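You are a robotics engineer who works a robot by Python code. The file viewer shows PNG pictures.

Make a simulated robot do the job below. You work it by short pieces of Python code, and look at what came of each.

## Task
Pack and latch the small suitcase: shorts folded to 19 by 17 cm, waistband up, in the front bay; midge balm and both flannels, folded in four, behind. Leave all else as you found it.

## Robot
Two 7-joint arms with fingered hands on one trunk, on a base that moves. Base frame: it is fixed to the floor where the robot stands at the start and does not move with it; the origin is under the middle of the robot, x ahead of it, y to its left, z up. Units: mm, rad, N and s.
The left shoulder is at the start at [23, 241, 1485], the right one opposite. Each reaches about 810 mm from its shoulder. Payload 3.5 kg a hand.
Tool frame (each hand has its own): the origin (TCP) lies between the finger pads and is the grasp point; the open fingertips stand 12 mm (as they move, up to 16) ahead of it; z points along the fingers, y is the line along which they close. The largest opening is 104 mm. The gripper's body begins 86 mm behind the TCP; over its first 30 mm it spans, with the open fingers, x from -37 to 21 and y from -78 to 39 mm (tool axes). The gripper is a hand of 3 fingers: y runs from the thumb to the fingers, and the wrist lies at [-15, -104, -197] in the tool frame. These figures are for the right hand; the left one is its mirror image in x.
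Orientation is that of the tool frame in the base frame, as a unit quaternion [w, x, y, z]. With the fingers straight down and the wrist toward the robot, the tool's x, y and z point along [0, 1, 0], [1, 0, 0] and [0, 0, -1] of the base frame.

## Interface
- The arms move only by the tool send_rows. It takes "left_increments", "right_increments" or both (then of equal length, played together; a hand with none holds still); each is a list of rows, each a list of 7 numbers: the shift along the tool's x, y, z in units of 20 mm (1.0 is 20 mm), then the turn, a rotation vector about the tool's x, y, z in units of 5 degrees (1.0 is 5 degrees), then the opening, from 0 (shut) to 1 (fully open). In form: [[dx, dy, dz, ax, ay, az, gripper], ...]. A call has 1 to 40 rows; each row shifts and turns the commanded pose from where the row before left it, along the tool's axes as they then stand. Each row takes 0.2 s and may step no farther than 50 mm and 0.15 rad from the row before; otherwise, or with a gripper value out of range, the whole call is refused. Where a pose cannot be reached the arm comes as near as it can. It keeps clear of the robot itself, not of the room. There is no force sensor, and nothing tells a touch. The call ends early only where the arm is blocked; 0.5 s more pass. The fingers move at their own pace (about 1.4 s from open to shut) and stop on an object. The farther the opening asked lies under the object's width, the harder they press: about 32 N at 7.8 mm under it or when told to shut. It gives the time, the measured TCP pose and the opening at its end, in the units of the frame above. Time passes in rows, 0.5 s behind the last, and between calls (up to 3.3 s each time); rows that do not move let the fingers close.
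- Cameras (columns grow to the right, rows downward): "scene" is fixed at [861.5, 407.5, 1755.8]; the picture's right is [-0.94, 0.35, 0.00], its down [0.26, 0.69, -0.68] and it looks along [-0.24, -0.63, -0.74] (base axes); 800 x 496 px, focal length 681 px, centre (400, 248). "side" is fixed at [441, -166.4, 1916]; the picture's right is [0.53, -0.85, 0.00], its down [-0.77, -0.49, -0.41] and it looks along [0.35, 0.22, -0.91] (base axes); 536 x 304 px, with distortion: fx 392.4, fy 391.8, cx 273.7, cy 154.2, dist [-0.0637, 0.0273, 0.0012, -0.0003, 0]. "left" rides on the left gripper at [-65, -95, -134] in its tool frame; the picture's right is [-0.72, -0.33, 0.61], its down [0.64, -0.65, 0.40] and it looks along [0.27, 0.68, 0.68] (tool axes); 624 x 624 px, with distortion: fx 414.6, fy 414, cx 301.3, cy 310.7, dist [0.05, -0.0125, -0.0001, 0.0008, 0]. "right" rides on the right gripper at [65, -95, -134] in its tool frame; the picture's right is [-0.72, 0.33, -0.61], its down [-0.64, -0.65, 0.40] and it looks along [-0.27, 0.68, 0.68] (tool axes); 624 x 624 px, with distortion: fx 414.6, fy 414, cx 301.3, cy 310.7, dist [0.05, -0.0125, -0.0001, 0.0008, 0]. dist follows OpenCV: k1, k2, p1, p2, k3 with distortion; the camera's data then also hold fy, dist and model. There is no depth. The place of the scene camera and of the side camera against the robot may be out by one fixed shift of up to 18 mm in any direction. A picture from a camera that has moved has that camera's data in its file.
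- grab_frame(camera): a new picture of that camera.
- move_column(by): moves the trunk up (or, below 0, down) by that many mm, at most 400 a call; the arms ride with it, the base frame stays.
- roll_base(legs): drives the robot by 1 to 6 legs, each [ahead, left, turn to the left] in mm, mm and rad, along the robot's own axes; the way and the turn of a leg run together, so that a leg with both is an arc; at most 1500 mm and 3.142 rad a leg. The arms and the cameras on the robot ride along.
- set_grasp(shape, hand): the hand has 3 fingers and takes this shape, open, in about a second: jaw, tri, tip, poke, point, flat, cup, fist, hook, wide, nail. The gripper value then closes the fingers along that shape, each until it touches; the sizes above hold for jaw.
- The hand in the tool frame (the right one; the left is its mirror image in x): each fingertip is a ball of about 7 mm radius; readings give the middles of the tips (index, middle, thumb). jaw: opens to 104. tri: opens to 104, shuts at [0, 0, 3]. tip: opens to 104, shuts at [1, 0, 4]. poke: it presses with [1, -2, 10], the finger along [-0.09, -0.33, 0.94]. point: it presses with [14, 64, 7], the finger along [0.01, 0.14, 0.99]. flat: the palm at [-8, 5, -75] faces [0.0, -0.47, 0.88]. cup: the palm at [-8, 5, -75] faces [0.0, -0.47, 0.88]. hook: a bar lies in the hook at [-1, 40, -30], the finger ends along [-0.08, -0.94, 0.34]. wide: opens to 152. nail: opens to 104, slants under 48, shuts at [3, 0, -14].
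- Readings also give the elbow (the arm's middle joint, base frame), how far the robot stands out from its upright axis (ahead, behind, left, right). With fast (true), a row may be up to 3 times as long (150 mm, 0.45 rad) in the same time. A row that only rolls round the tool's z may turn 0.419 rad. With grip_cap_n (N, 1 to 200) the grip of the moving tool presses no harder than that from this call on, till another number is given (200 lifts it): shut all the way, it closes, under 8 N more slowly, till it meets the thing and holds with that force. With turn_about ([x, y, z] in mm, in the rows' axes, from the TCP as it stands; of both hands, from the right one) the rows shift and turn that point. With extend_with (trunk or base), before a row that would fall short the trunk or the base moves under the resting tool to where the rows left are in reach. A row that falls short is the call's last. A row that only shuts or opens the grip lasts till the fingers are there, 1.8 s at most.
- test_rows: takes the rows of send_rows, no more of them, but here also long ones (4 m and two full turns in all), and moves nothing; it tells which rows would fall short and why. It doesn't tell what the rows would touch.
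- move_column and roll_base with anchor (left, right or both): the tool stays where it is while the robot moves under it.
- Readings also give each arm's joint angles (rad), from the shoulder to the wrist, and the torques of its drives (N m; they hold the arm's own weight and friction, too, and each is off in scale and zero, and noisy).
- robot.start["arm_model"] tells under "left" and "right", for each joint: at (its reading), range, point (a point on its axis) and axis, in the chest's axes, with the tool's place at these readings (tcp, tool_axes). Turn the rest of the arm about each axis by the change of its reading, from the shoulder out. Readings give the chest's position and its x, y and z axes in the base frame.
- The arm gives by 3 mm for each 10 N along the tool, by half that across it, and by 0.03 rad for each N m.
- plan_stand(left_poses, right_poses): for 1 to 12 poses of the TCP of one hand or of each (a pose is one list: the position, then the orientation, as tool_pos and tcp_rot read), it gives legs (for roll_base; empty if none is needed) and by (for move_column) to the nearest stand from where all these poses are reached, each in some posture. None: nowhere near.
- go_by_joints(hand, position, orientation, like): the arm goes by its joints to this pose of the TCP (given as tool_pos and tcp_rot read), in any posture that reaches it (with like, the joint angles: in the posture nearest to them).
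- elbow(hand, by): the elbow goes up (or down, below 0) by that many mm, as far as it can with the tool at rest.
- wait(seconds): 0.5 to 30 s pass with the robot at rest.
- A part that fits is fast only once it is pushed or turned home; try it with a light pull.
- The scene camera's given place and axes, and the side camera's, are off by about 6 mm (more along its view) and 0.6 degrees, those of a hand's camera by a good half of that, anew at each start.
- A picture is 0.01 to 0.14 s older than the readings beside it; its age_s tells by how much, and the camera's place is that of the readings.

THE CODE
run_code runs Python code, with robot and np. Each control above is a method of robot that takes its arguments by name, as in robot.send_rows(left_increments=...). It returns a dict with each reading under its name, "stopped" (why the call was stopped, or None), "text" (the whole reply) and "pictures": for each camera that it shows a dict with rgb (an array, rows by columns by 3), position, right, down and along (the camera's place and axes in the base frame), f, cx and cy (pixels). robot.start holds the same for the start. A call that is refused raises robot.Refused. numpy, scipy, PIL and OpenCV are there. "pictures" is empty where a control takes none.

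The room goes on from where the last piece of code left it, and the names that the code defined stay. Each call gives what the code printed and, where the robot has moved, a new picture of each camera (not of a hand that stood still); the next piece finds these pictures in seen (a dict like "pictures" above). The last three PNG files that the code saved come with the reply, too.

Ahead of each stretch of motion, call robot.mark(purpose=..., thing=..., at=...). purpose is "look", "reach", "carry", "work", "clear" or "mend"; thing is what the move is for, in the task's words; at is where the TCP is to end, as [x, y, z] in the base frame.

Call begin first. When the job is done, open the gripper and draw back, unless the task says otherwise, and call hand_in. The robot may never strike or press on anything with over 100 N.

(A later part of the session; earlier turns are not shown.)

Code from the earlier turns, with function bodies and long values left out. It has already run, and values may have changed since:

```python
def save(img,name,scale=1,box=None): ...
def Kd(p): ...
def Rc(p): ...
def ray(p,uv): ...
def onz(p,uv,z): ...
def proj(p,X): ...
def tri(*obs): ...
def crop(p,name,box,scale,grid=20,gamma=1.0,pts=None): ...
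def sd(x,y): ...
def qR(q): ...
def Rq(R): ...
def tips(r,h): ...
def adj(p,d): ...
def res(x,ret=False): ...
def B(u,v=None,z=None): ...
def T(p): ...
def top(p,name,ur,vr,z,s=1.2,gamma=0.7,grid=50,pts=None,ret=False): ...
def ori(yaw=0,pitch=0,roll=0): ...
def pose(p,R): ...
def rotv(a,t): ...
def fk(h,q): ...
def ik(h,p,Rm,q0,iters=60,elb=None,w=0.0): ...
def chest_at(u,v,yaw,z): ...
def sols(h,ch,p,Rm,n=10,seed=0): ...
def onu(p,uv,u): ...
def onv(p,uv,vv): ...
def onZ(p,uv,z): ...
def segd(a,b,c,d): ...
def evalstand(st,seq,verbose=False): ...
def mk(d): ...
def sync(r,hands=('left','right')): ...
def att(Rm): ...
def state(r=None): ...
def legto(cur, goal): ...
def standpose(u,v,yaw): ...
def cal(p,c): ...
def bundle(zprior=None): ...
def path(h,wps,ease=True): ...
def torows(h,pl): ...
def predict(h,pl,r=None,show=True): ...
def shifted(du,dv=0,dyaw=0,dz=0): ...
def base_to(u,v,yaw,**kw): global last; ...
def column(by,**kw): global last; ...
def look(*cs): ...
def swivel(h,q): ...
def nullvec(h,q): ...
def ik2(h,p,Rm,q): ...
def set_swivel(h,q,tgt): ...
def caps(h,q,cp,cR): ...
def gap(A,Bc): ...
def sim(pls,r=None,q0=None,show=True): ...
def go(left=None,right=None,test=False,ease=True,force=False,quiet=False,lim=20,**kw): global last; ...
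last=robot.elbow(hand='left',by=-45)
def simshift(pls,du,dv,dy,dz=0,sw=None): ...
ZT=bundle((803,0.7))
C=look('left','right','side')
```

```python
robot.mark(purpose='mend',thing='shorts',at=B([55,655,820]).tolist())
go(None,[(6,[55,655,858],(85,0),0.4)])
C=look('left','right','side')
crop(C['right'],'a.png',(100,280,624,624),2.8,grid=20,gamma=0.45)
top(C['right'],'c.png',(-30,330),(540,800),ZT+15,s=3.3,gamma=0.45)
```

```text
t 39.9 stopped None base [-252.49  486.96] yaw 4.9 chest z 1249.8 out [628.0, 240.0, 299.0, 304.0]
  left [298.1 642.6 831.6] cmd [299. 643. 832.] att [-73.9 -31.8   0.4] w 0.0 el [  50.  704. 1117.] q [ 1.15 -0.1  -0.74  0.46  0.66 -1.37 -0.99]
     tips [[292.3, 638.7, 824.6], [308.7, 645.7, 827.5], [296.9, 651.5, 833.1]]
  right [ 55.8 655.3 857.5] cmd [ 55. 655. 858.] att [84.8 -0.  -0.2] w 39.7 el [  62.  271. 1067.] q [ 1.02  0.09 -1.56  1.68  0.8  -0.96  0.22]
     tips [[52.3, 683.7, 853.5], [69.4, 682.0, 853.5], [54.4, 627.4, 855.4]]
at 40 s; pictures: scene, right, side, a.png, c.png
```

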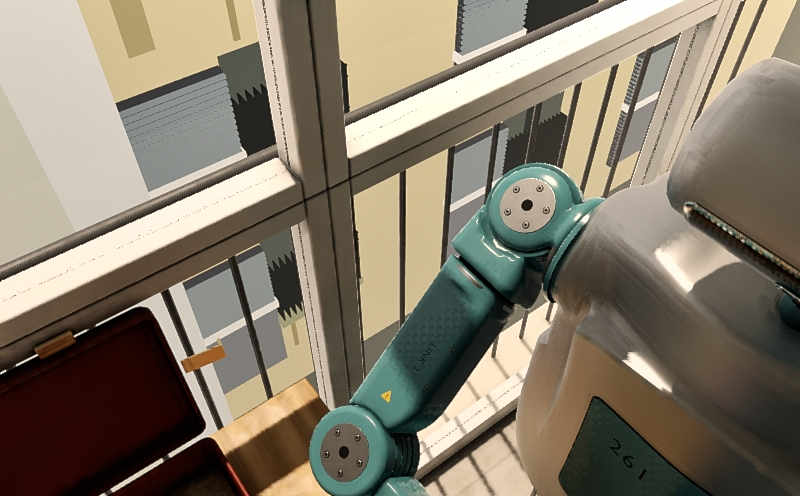

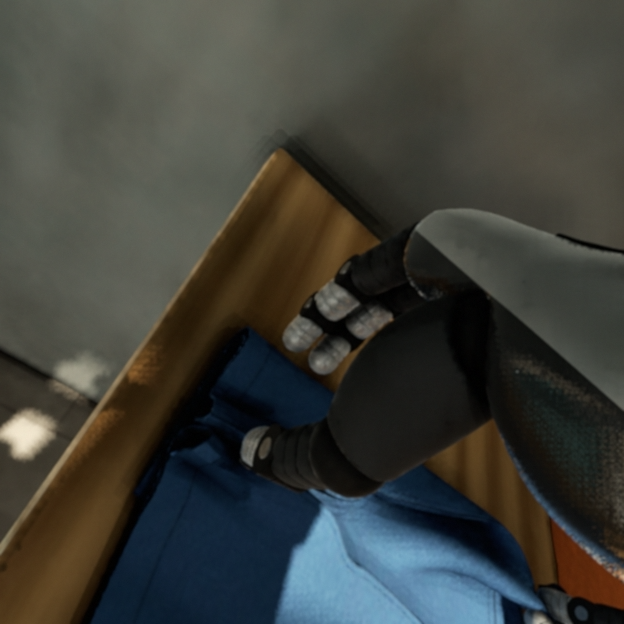

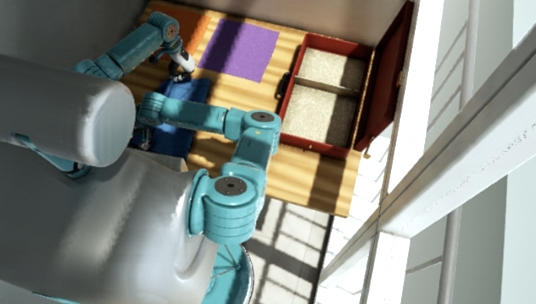

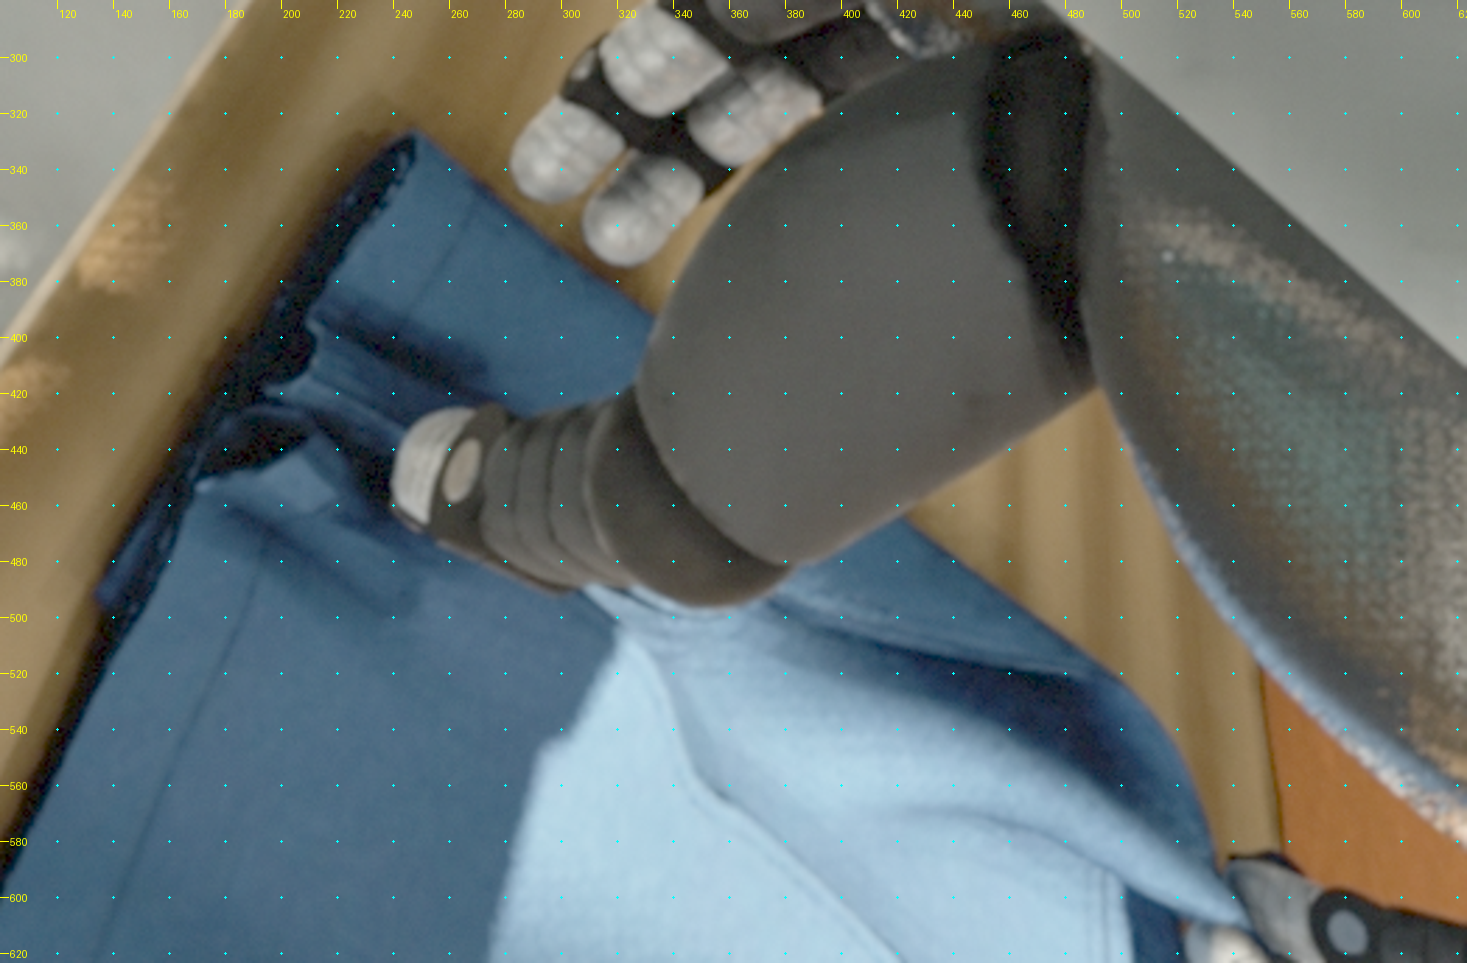

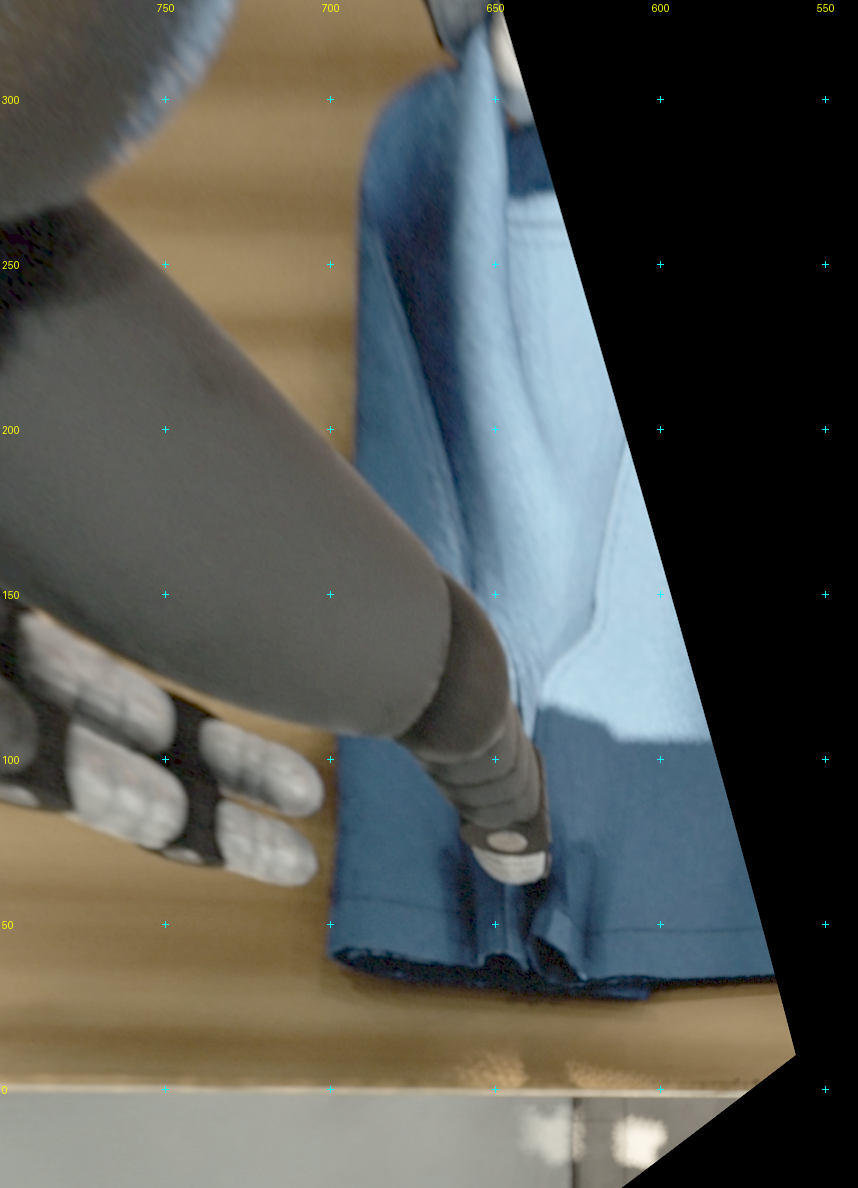

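```python
go(None,[(3,[80,665,830],(86,0),0.28),(2,[80,665,818],None,None)])
go(None,[(1,None,None,0.0),(1,None,None,None)],grip_cap_n=12)
print(last['right_fingertips'])
go(None,[(3,[80,660,842],None,None)])
print(last['right_fingertips'])
C=look('left','right','side')
crop(C['right'],'a.png',(100,280,624,624),2.8,grid=20,gamma=0.45)
```

```text
t 41.4 stopped None base [-252.49  486.96] yaw 4.9 chest z 1249.7 out [628.0, 240.0, 299.0, 298.0]
  left [298.1 642.7 831.5] cmd [299. 643. 832.] att [-73.9 -31.8   0.4] w 0.0 el [  50.  704. 1117.] q [ 1.15 -0.1  -0.74  0.46  0.66 -1.37 -0.99]
     tips [[292.3, 638.8, 824.5], [308.7, 645.8, 827.4], [296.9, 651.6, 833.0]]
  right [ 79.8 665.3 818.2] cmd [ 80. 665. 818.] att [85.9 -0.  -0.1] w 21.9 el [  55.  281. 1063.] q [ 1.02  0.04 -1.6   1.46  0.89 -0.81  0.07]
     tips [[74.9, 678.3, 815.6], [91.8, 683.1, 815.6], [77.9, 651.8, 816.8]]
t 42.7 stopped None base [-252.49  486.96] yaw 4.9 chest z 1249.7 out [628.0, 240.0, 300.0, 298.0]
  left [298.1 642.8 831.5] cmd [299. 643. 832.] att [-73.9 -31.8   0.4] w 0.0 el [  50.  704. 1117.] q [ 1.15 -0.1  -0.74  0.46  0.66 -1.37 -0.99]
     tips [[292.3, 638.9, 824.5], [308.7, 645.9, 827.4], [297.0, 651.7, 833.0]]
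  right [ 79.8 665.2 818.3] cmd [ 80. 665. 818.] att [85.9 -0.   0. ] w 9.8 el [  55.  281. 1063.] q [ 1.02  0.04 -1.6   1.46  0.89 -0.81  0.07]
     tips [[75.3, 672.0, 816.2], [91.1, 675.5, 816.1], [79.3, 662.1, 818.0]]
[[5.0, 6.4, 2.1], [-10.5, 11.1, 2.2], [0.3, -3.2, 0.3]]
t 43.9 stopped None base [-252.49  486.96] yaw 4.9 chest z 1249.7 out [628.0, 240.0, 300.0, 301.0]
  left [298.  642.8 831.5] cmd [299. 643. 832.] att [-73.9 -31.8   0.4] w 0.0 el [  50.  704. 1117.] q [ 1.15 -0.1  -0.74  0.46  0.66 -1.37 -0.99]
     tips [[292.2, 638.9, 824.5], [308.6, 646.0, 827.4], [296.9, 651.7, 833.0]]
  right [ 80.7 660.3 842.5] cmd [ 80. 660. 842.] att [85.9 -0.   0. ] w 0.0 el [  66.  278. 1073.] q [ 1.05  0.07 -1.57  1.54  0.89 -0.87  0.1 ]
     tips [[75.1, 665.8, 838.7], [92.1, 666.0, 839.1], [81.1, 654.2, 840.8]]
[[6.0, 5.1, 3.8], [-10.9, 6.5, 3.4], [-0.8, -6.0, 1.7]]
at 44 s; pictures: scene, right, side, a.png
```

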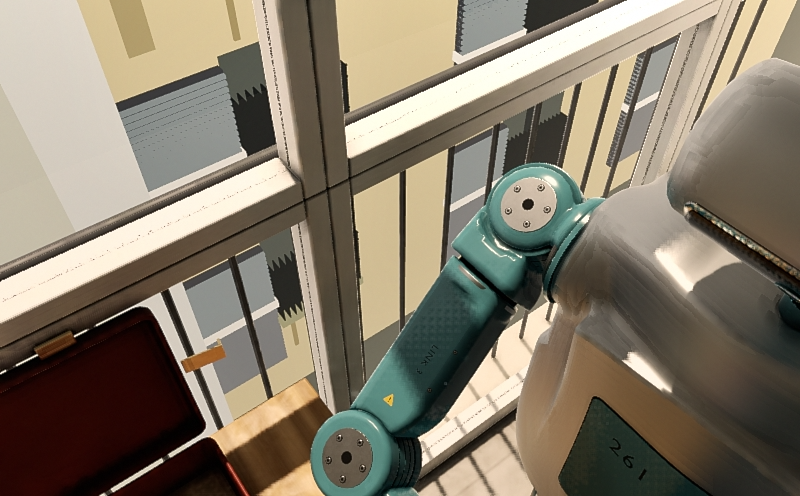

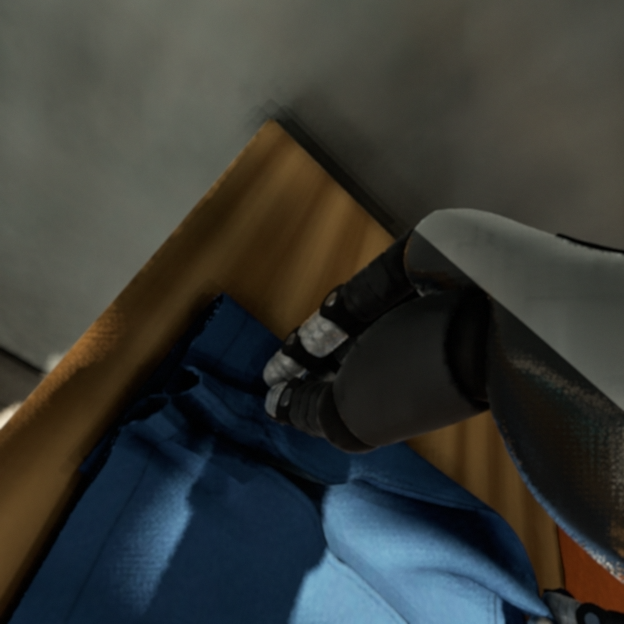

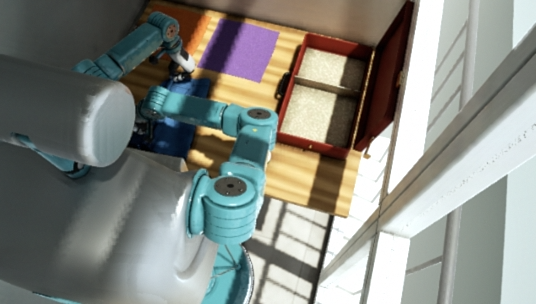

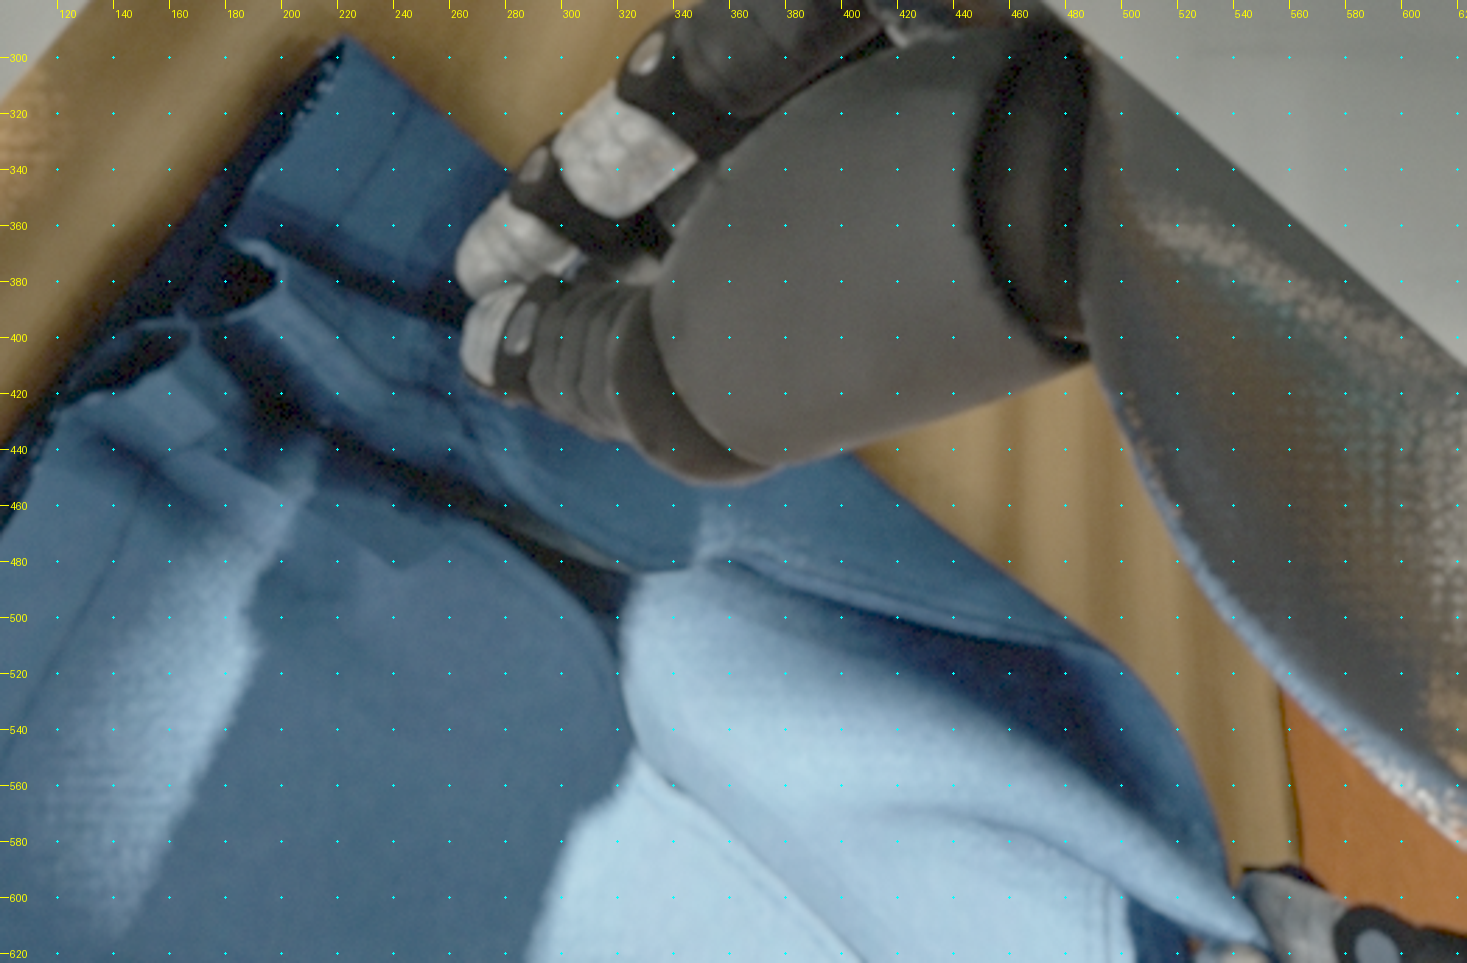

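```python
top(C['right'],'c.png',(0,330),(580,740),ZT+15,s=4.2,gamma=0.45,grid=20)
top(C['left'],'a.png',(100,360),(490,740),ZT+15,s=4,gamma=0.45,grid=20)
print(T(C['right']['position']),T(C['left']['position']))
```

```text
[  7.56 568.59 979.06] [235.09 632.41 988.4 ]
at 44 s; pictures: c.png, a.png
```

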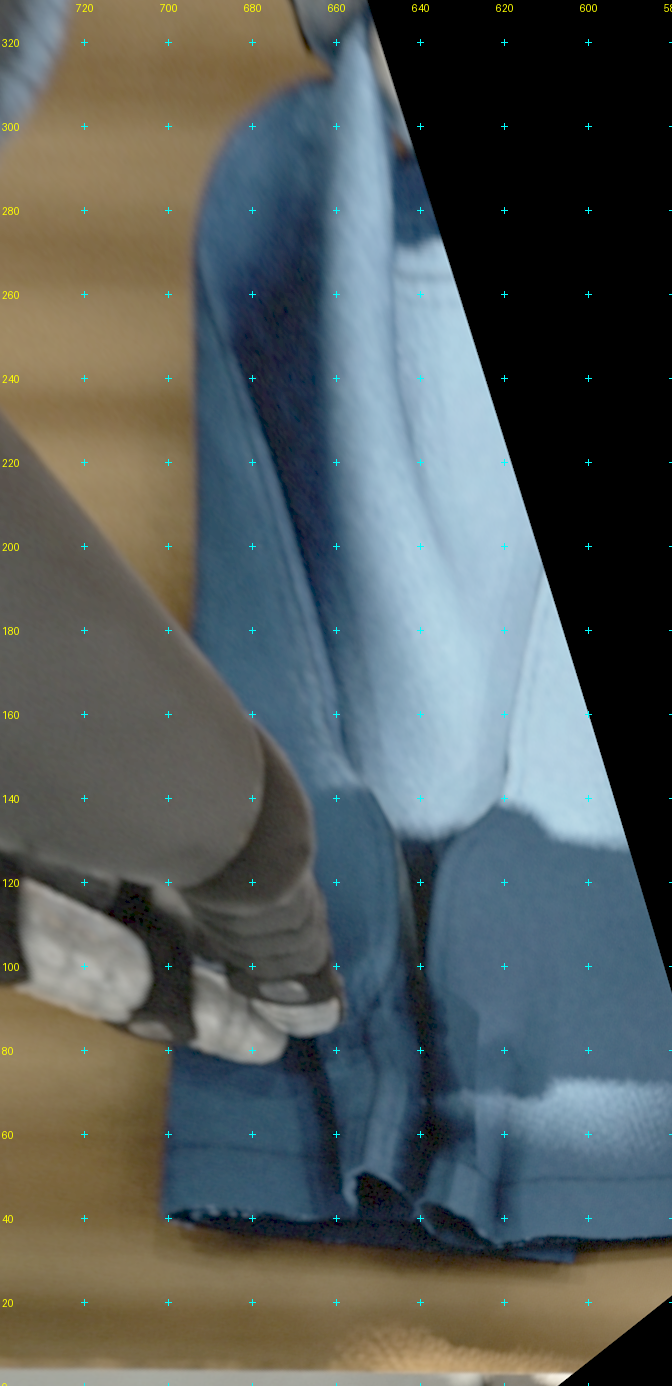

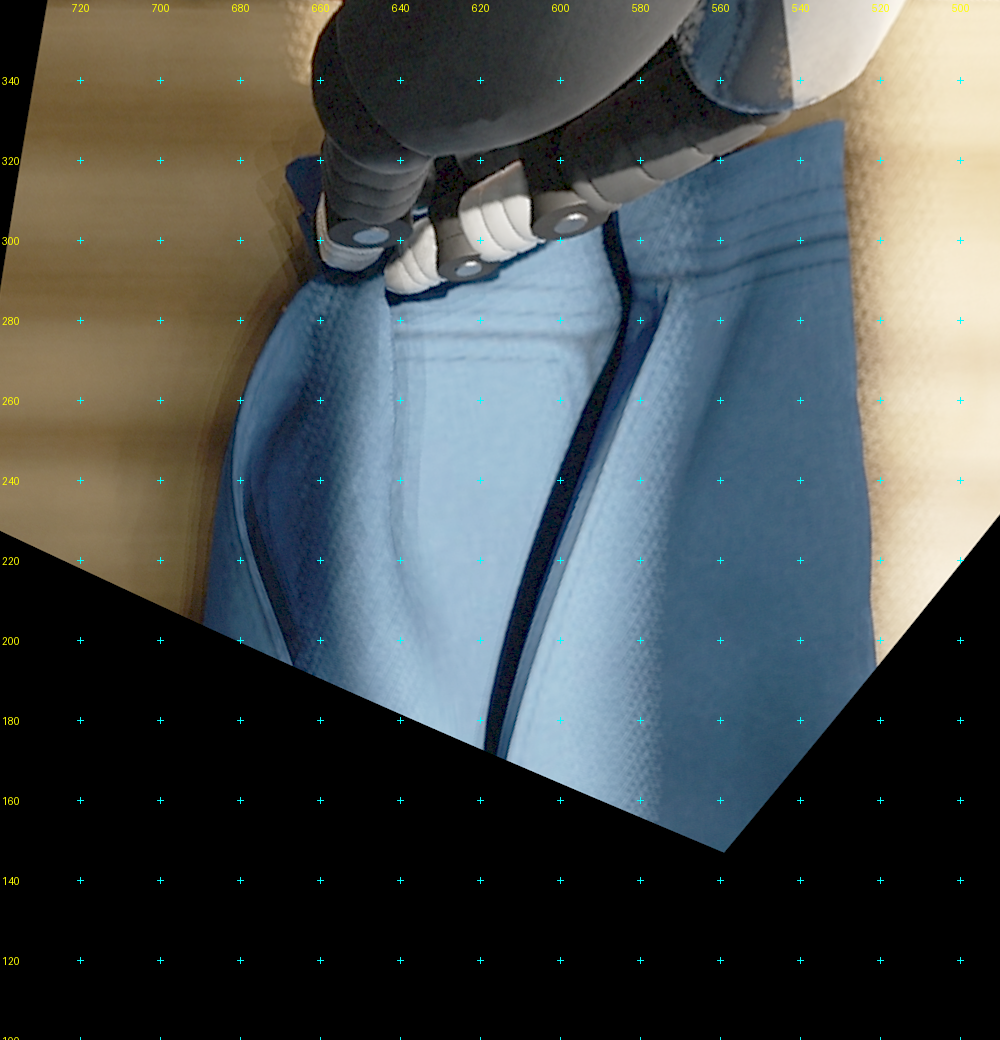

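```python
go(None,[(4,[138,659,840],(88,0),0.36),(3,[138,659,815],None,None)])
print(last['right_fingertips'])
C=look('right'); crop(C['right'],'b.png',(150,260,500,560),3.5,grid=20,gamma=0.45)
```

```text
t 45.7 stopped None base [-252.49  486.96] yaw 4.9 chest z 1249.9 out [627.0, 240.0, 299.0, 295.0]
  left [297.8 642.7 831.7] cmd [299. 643. 832.] att [-73.9 -31.8   0.4] w 0.0 el [  50.  704. 1117.] q [ 1.15 -0.1  -0.74  0.46  0.66 -1.37 -0.99]
     tips [[292.0, 638.8, 824.7], [308.4, 645.8, 827.6], [296.6, 651.5, 833.2]]
  right [139.  659.6 818.2] cmd [138. 659. 815.] att [87.6  0.2 -0. ] w 37.1 el [  67.  296. 1076.] q [ 1.06  0.01 -1.54  1.23  1.15 -0.77 -0.27]
     tips [[134.2, 685.0, 814.8], [150.5, 684.6, 815.2], [138.2, 632.9, 815.6]]
[[5.8, 25.2, 3.5], [-10.5, 25.4, 3.1], [-0.3, -26.7, 2.5]]
at 46 s; pictures: scene, right, side, b.png
```

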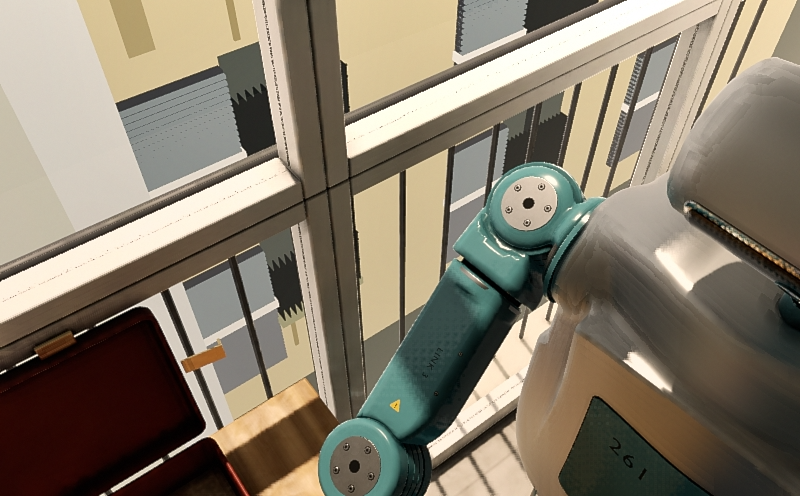

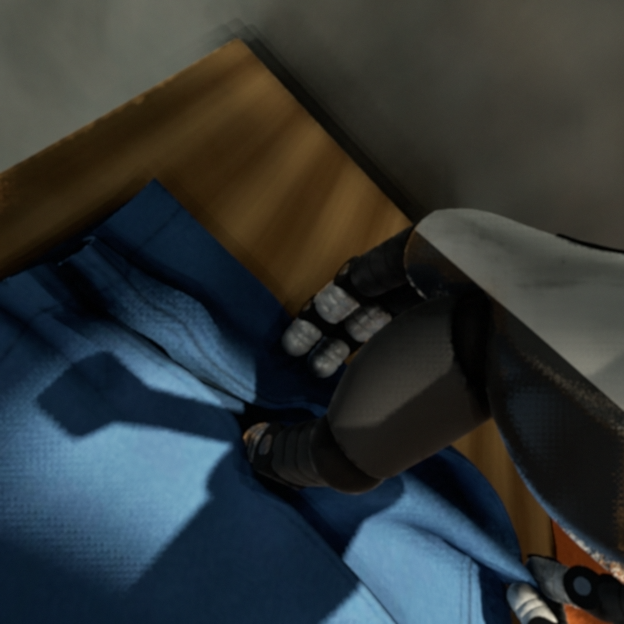

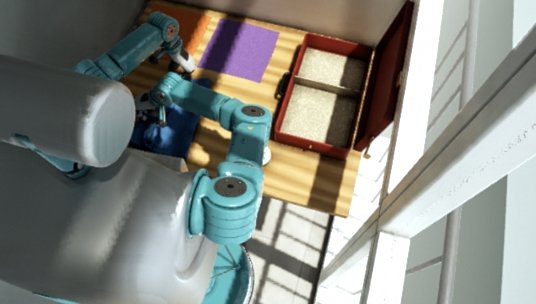

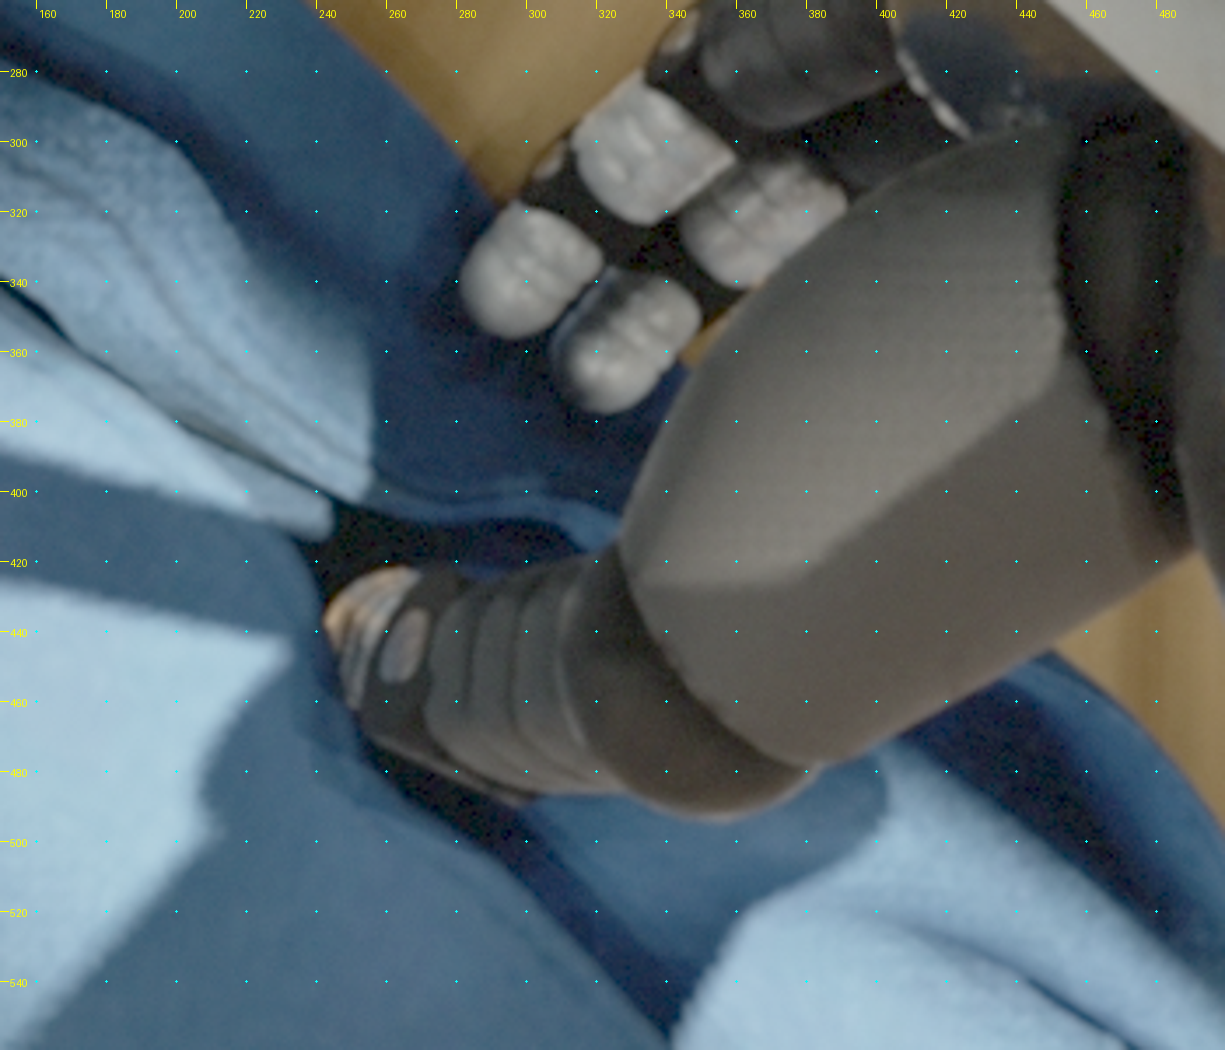

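```python
go(None,[(1,[138,659,817.5],None,None),(1,None,None,0.0),(3,None,None,None)],grip_cap_n=15)
print(last['right_fingertips'])
go(None,[(3,[138,652,838],None,None)])
print(last['right_fingertips'])
C=look('left','right','side')
crop(C['right'],'a.png',(0,140,624,624),2.3,grid=20,gamma=0.45)
```

```text
t 47.2 stopped None base [-252.49  486.96] yaw 4.9 chest z 1249.7 out [628.0, 240.0, 299.0, 294.0]
  left [298.1 642.8 831.6] cmd [299. 643. 832.] att [-73.9 -31.8   0.4] w 0.0 el [  50.  704. 1117.] q [ 1.15 -0.1  -0.74  0.46  0.66 -1.37 -0.99]
     tips [[292.3, 638.9, 824.6], [308.7, 645.9, 827.5], [297.0, 651.7, 833.1]]
  right [138.7 659.2 816.2] cmd [138.  659.  817.5] att [87.9 -0.2  0. ] w 4.5 el [  66.  297. 1077.] q [ 1.06  0.01 -1.54  1.23  1.15 -0.77 -0.26]
     tips [[133.1, 669.0, 812.1], [150.0, 667.5, 812.7], [138.6, 647.8, 813.7]]
[[6.0, 9.6, 4.1], [-10.9, 8.7, 3.5], [-0.3, -11.4, 2.5]]
t 48.3 stopped None base [-252.49  486.96] yaw 4.9 chest z 1249.7 out [628.0, 240.0, 300.0, 299.0]
  left [298.1 642.8 831.5] cmd [299. 643. 832.] att [-73.9 -31.8   0.4] w 0.0 el [  50.  704. 1117.] q [ 1.15 -0.1  -0.74  0.46  0.66 -1.37 -0.99]
     tips [[292.3, 638.9, 824.5], [308.7, 645.9, 827.4], [297.0, 651.7, 833.0]]
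  right [138.5 651.7 836.7] cmd [138. 652. 838.] att [87.9 -0.2 -0.1] w 0.1 el [  69.  285. 1084.] q [ 1.09  0.05 -1.52  1.32  1.14 -0.81 -0.21]
     tips [[131.8, 657.6, 832.0], [149.5, 647.7, 835.1], [138.4, 645.5, 832.3]]
[[6.9, 5.7, 4.7], [-11.1, -3.6, 1.6], [-0.1, -6.2, 4.4]]
at 49 s; pictures: scene, right, side, a.png
```

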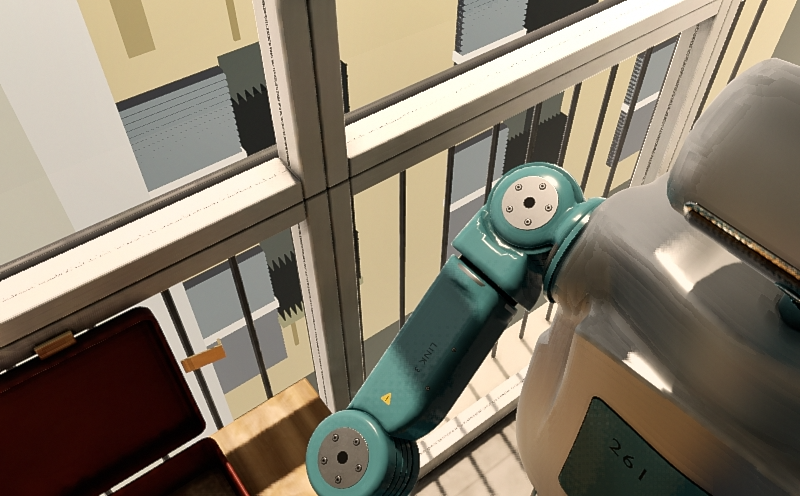

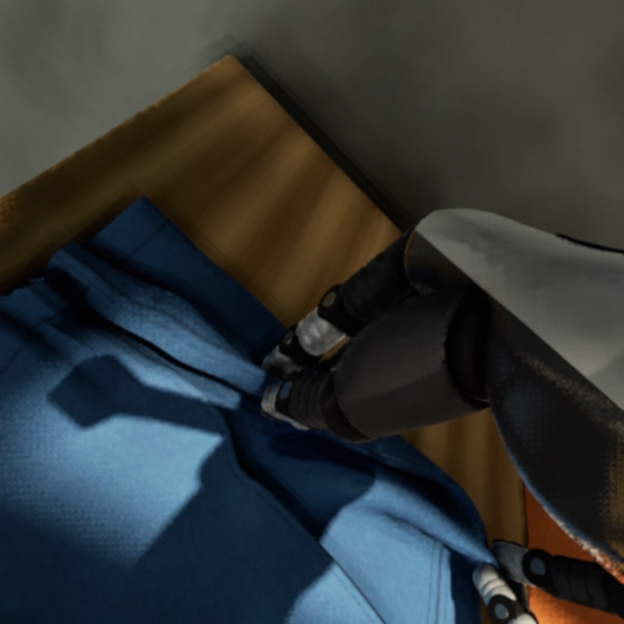

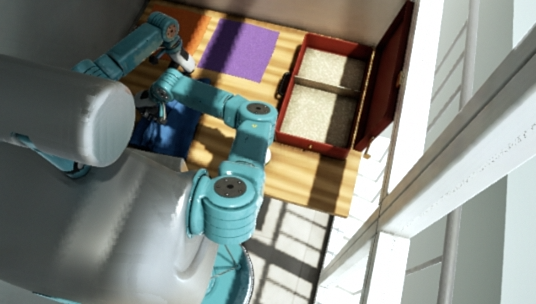

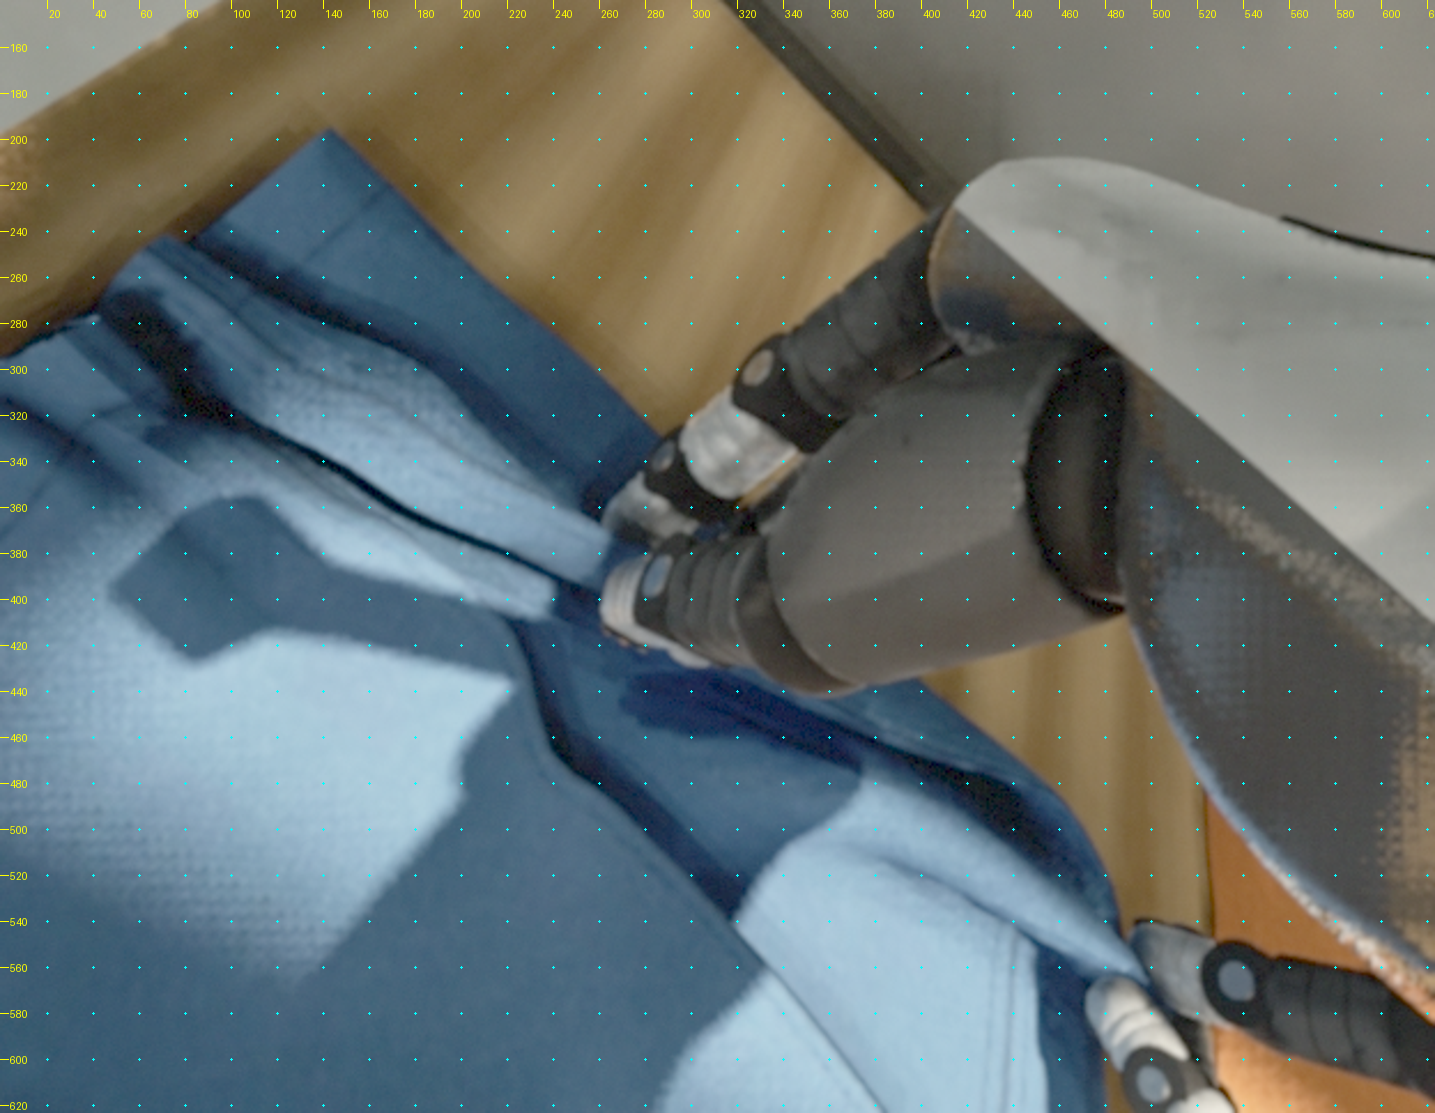

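```python
robot.mark(purpose='work',thing='shorts',at=B([138,622,834]).tolist())
go([(4,[301,622,831],(-74,-34),None)],[(4,[136,622,835],(88,14),None)])
print(last['right_fingertips'],last['left_fingertips'])
C=look('left','right','side')
top(C['right'],'c.png',(0,330),(480,740),ZT+14,s=3.6,gamma=0.45,grid=20)
top(C['left'],'a.png',(100,360),(480,740),ZT+14,s=3.6,gamma=0.45,grid=20)
top(C['side'],'b.png',(0,360),(480,740),ZT+10,s=3.3,gamma=0.55,grid=20)
```

```text
left hand would fall short: row 3 (row 3: the arm is stretched; short by 6.0 mm and 0.0 rad; the last pose is in reach with the trunk moved by -100.0 mm; with extend_with the robot looks for a place from which the rows are in reach)
 sim {'wall': 120.0, 'win': 178.0, 'back': 257.0, 'gap': 34.0, 'mg': -0.15, 'low': 878.0}
    left end el [  54.  676. 1132.] wr [ 313.  604. 1054.] [ 1.19 -0.18 -0.76  0.33  0.63 -1.34 -0.97] swivel 38.0
    right end el [  54.  215. 1060.] wr [ 146.  473. 1001.] [ 0.98  0.27 -1.47  1.48  1.24 -0.57 -0.42] swivel 70.0
NOT SENT
[[6.9, 5.7, 4.7], [-11.1, -3.6, 1.6], [-0.1, -6.2, 4.4]] [[-6.7, 5.5, 4.8], [11.0, 2.1, 3.6], [1.3, -8.3, 3.4]]
at 49 s; pictures: scene, side, c.png, a.png, b.png
```

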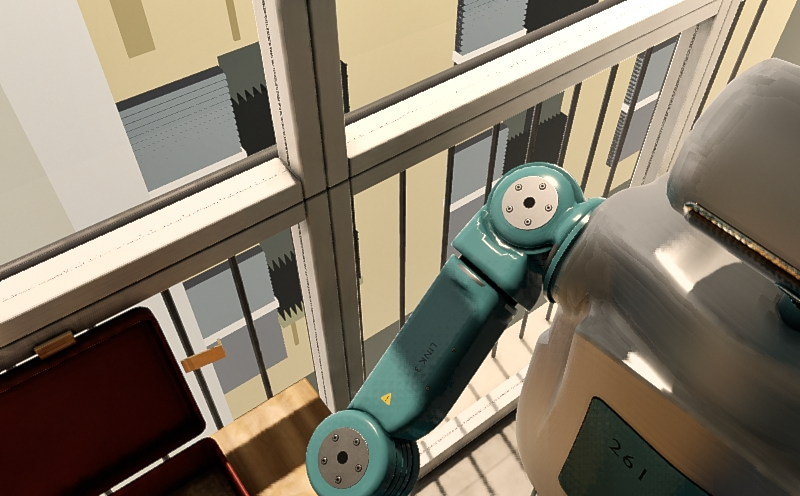

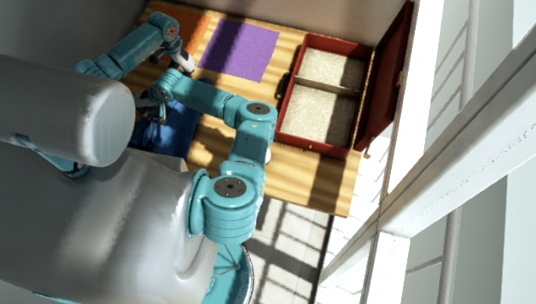

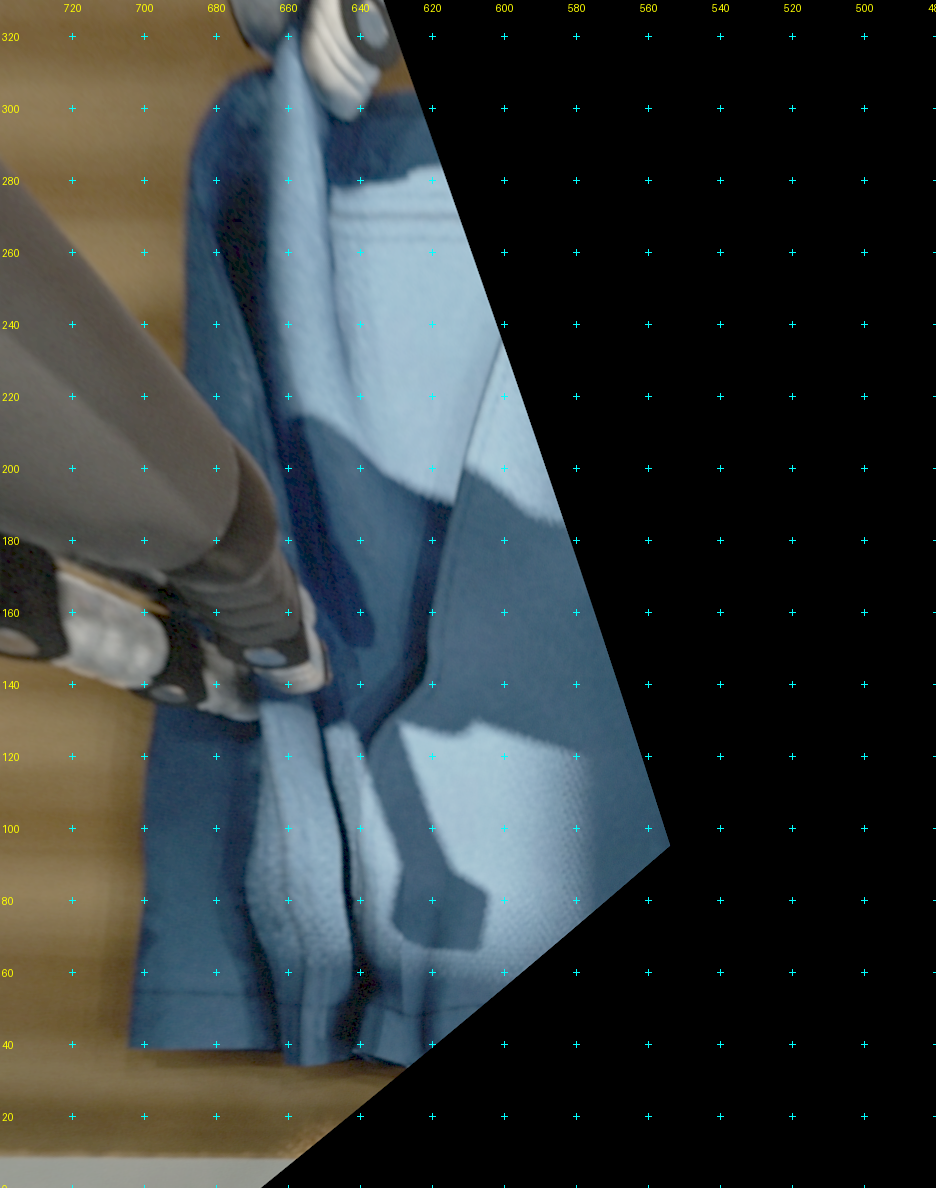

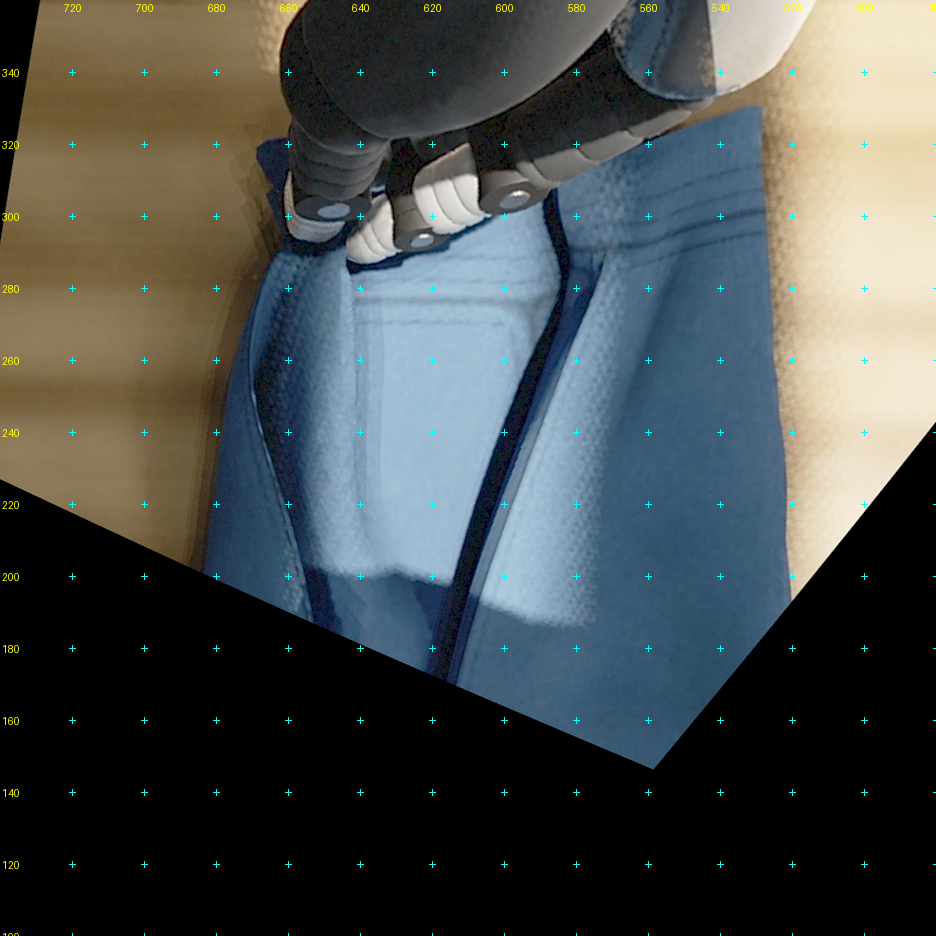

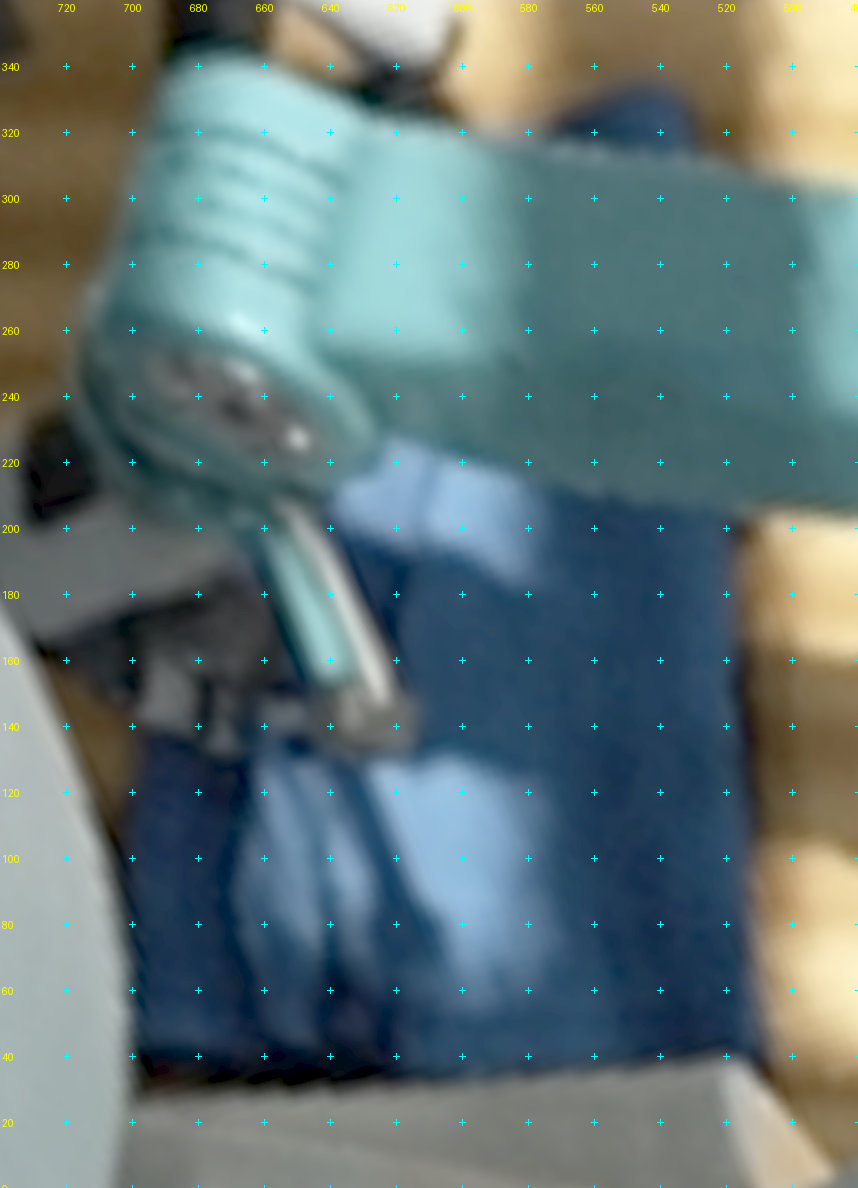

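```python
go([(2,[299,634,836],(-66,-26),None),(3,[298,622,831],(-60,-22),None)],[(2,[140,640,850],(88,6),None),(3,[140,618,838],(88,16),None)])
print(last['right_fingertips'],last['left_fingertips'])
C=look('left','right','side')
top(C['right'],'c.png',(0,330),(480,740),ZT+14,s=3.6,gamma=0.45,grid=20)
top(C['left'],'a.png',(100,360),(480,740),ZT+14,s=3.6,gamma=0.45,grid=20)
top(C['side'],'b.png',(0,360),(480,740),ZT+10,s=3.3,gamma=0.55,grid=20)
```

```text
t 50.4 stopped None base [-252.49  486.96] yaw 4.9 chest z 1249.7 out [620.0, 240.0, 309.0, 364.0]
  left [299.  622.8 831.3] cmd [298. 622. 831.] att [-59.9 -21.8   0.1] w 0.0 el [  37.  741. 1089.] q [ 1.05  0.04 -0.81  0.76  0.81 -1.32 -0.67]
     tips [[293.8, 617.7, 826.4], [308.8, 627.8, 827.2], [295.6, 631.2, 831.2]]
  right [141.7 618.7 838.8] cmd [140. 618. 838.] att [87.9 15.9  0.2] w 0.1 el [  53.  207. 1064.] q [ 0.98  0.29 -1.48  1.49  1.3  -0.53 -0.47]
     tips [[133.4, 625.8, 835.0], [152.6, 615.3, 836.2], [141.4, 614.6, 834.6]]
[[8.5, 5.5, 5.5], [-11.1, -3.6, 1.6], [0.1, -5.1, 2.9]] [[-7.1, 3.5, 3.9], [11.0, 2.1, 3.6], [1.3, -8.3, 3.4]]
at 50 s; pictures: scene, right, left, side, c.png, a.png, b.png
```

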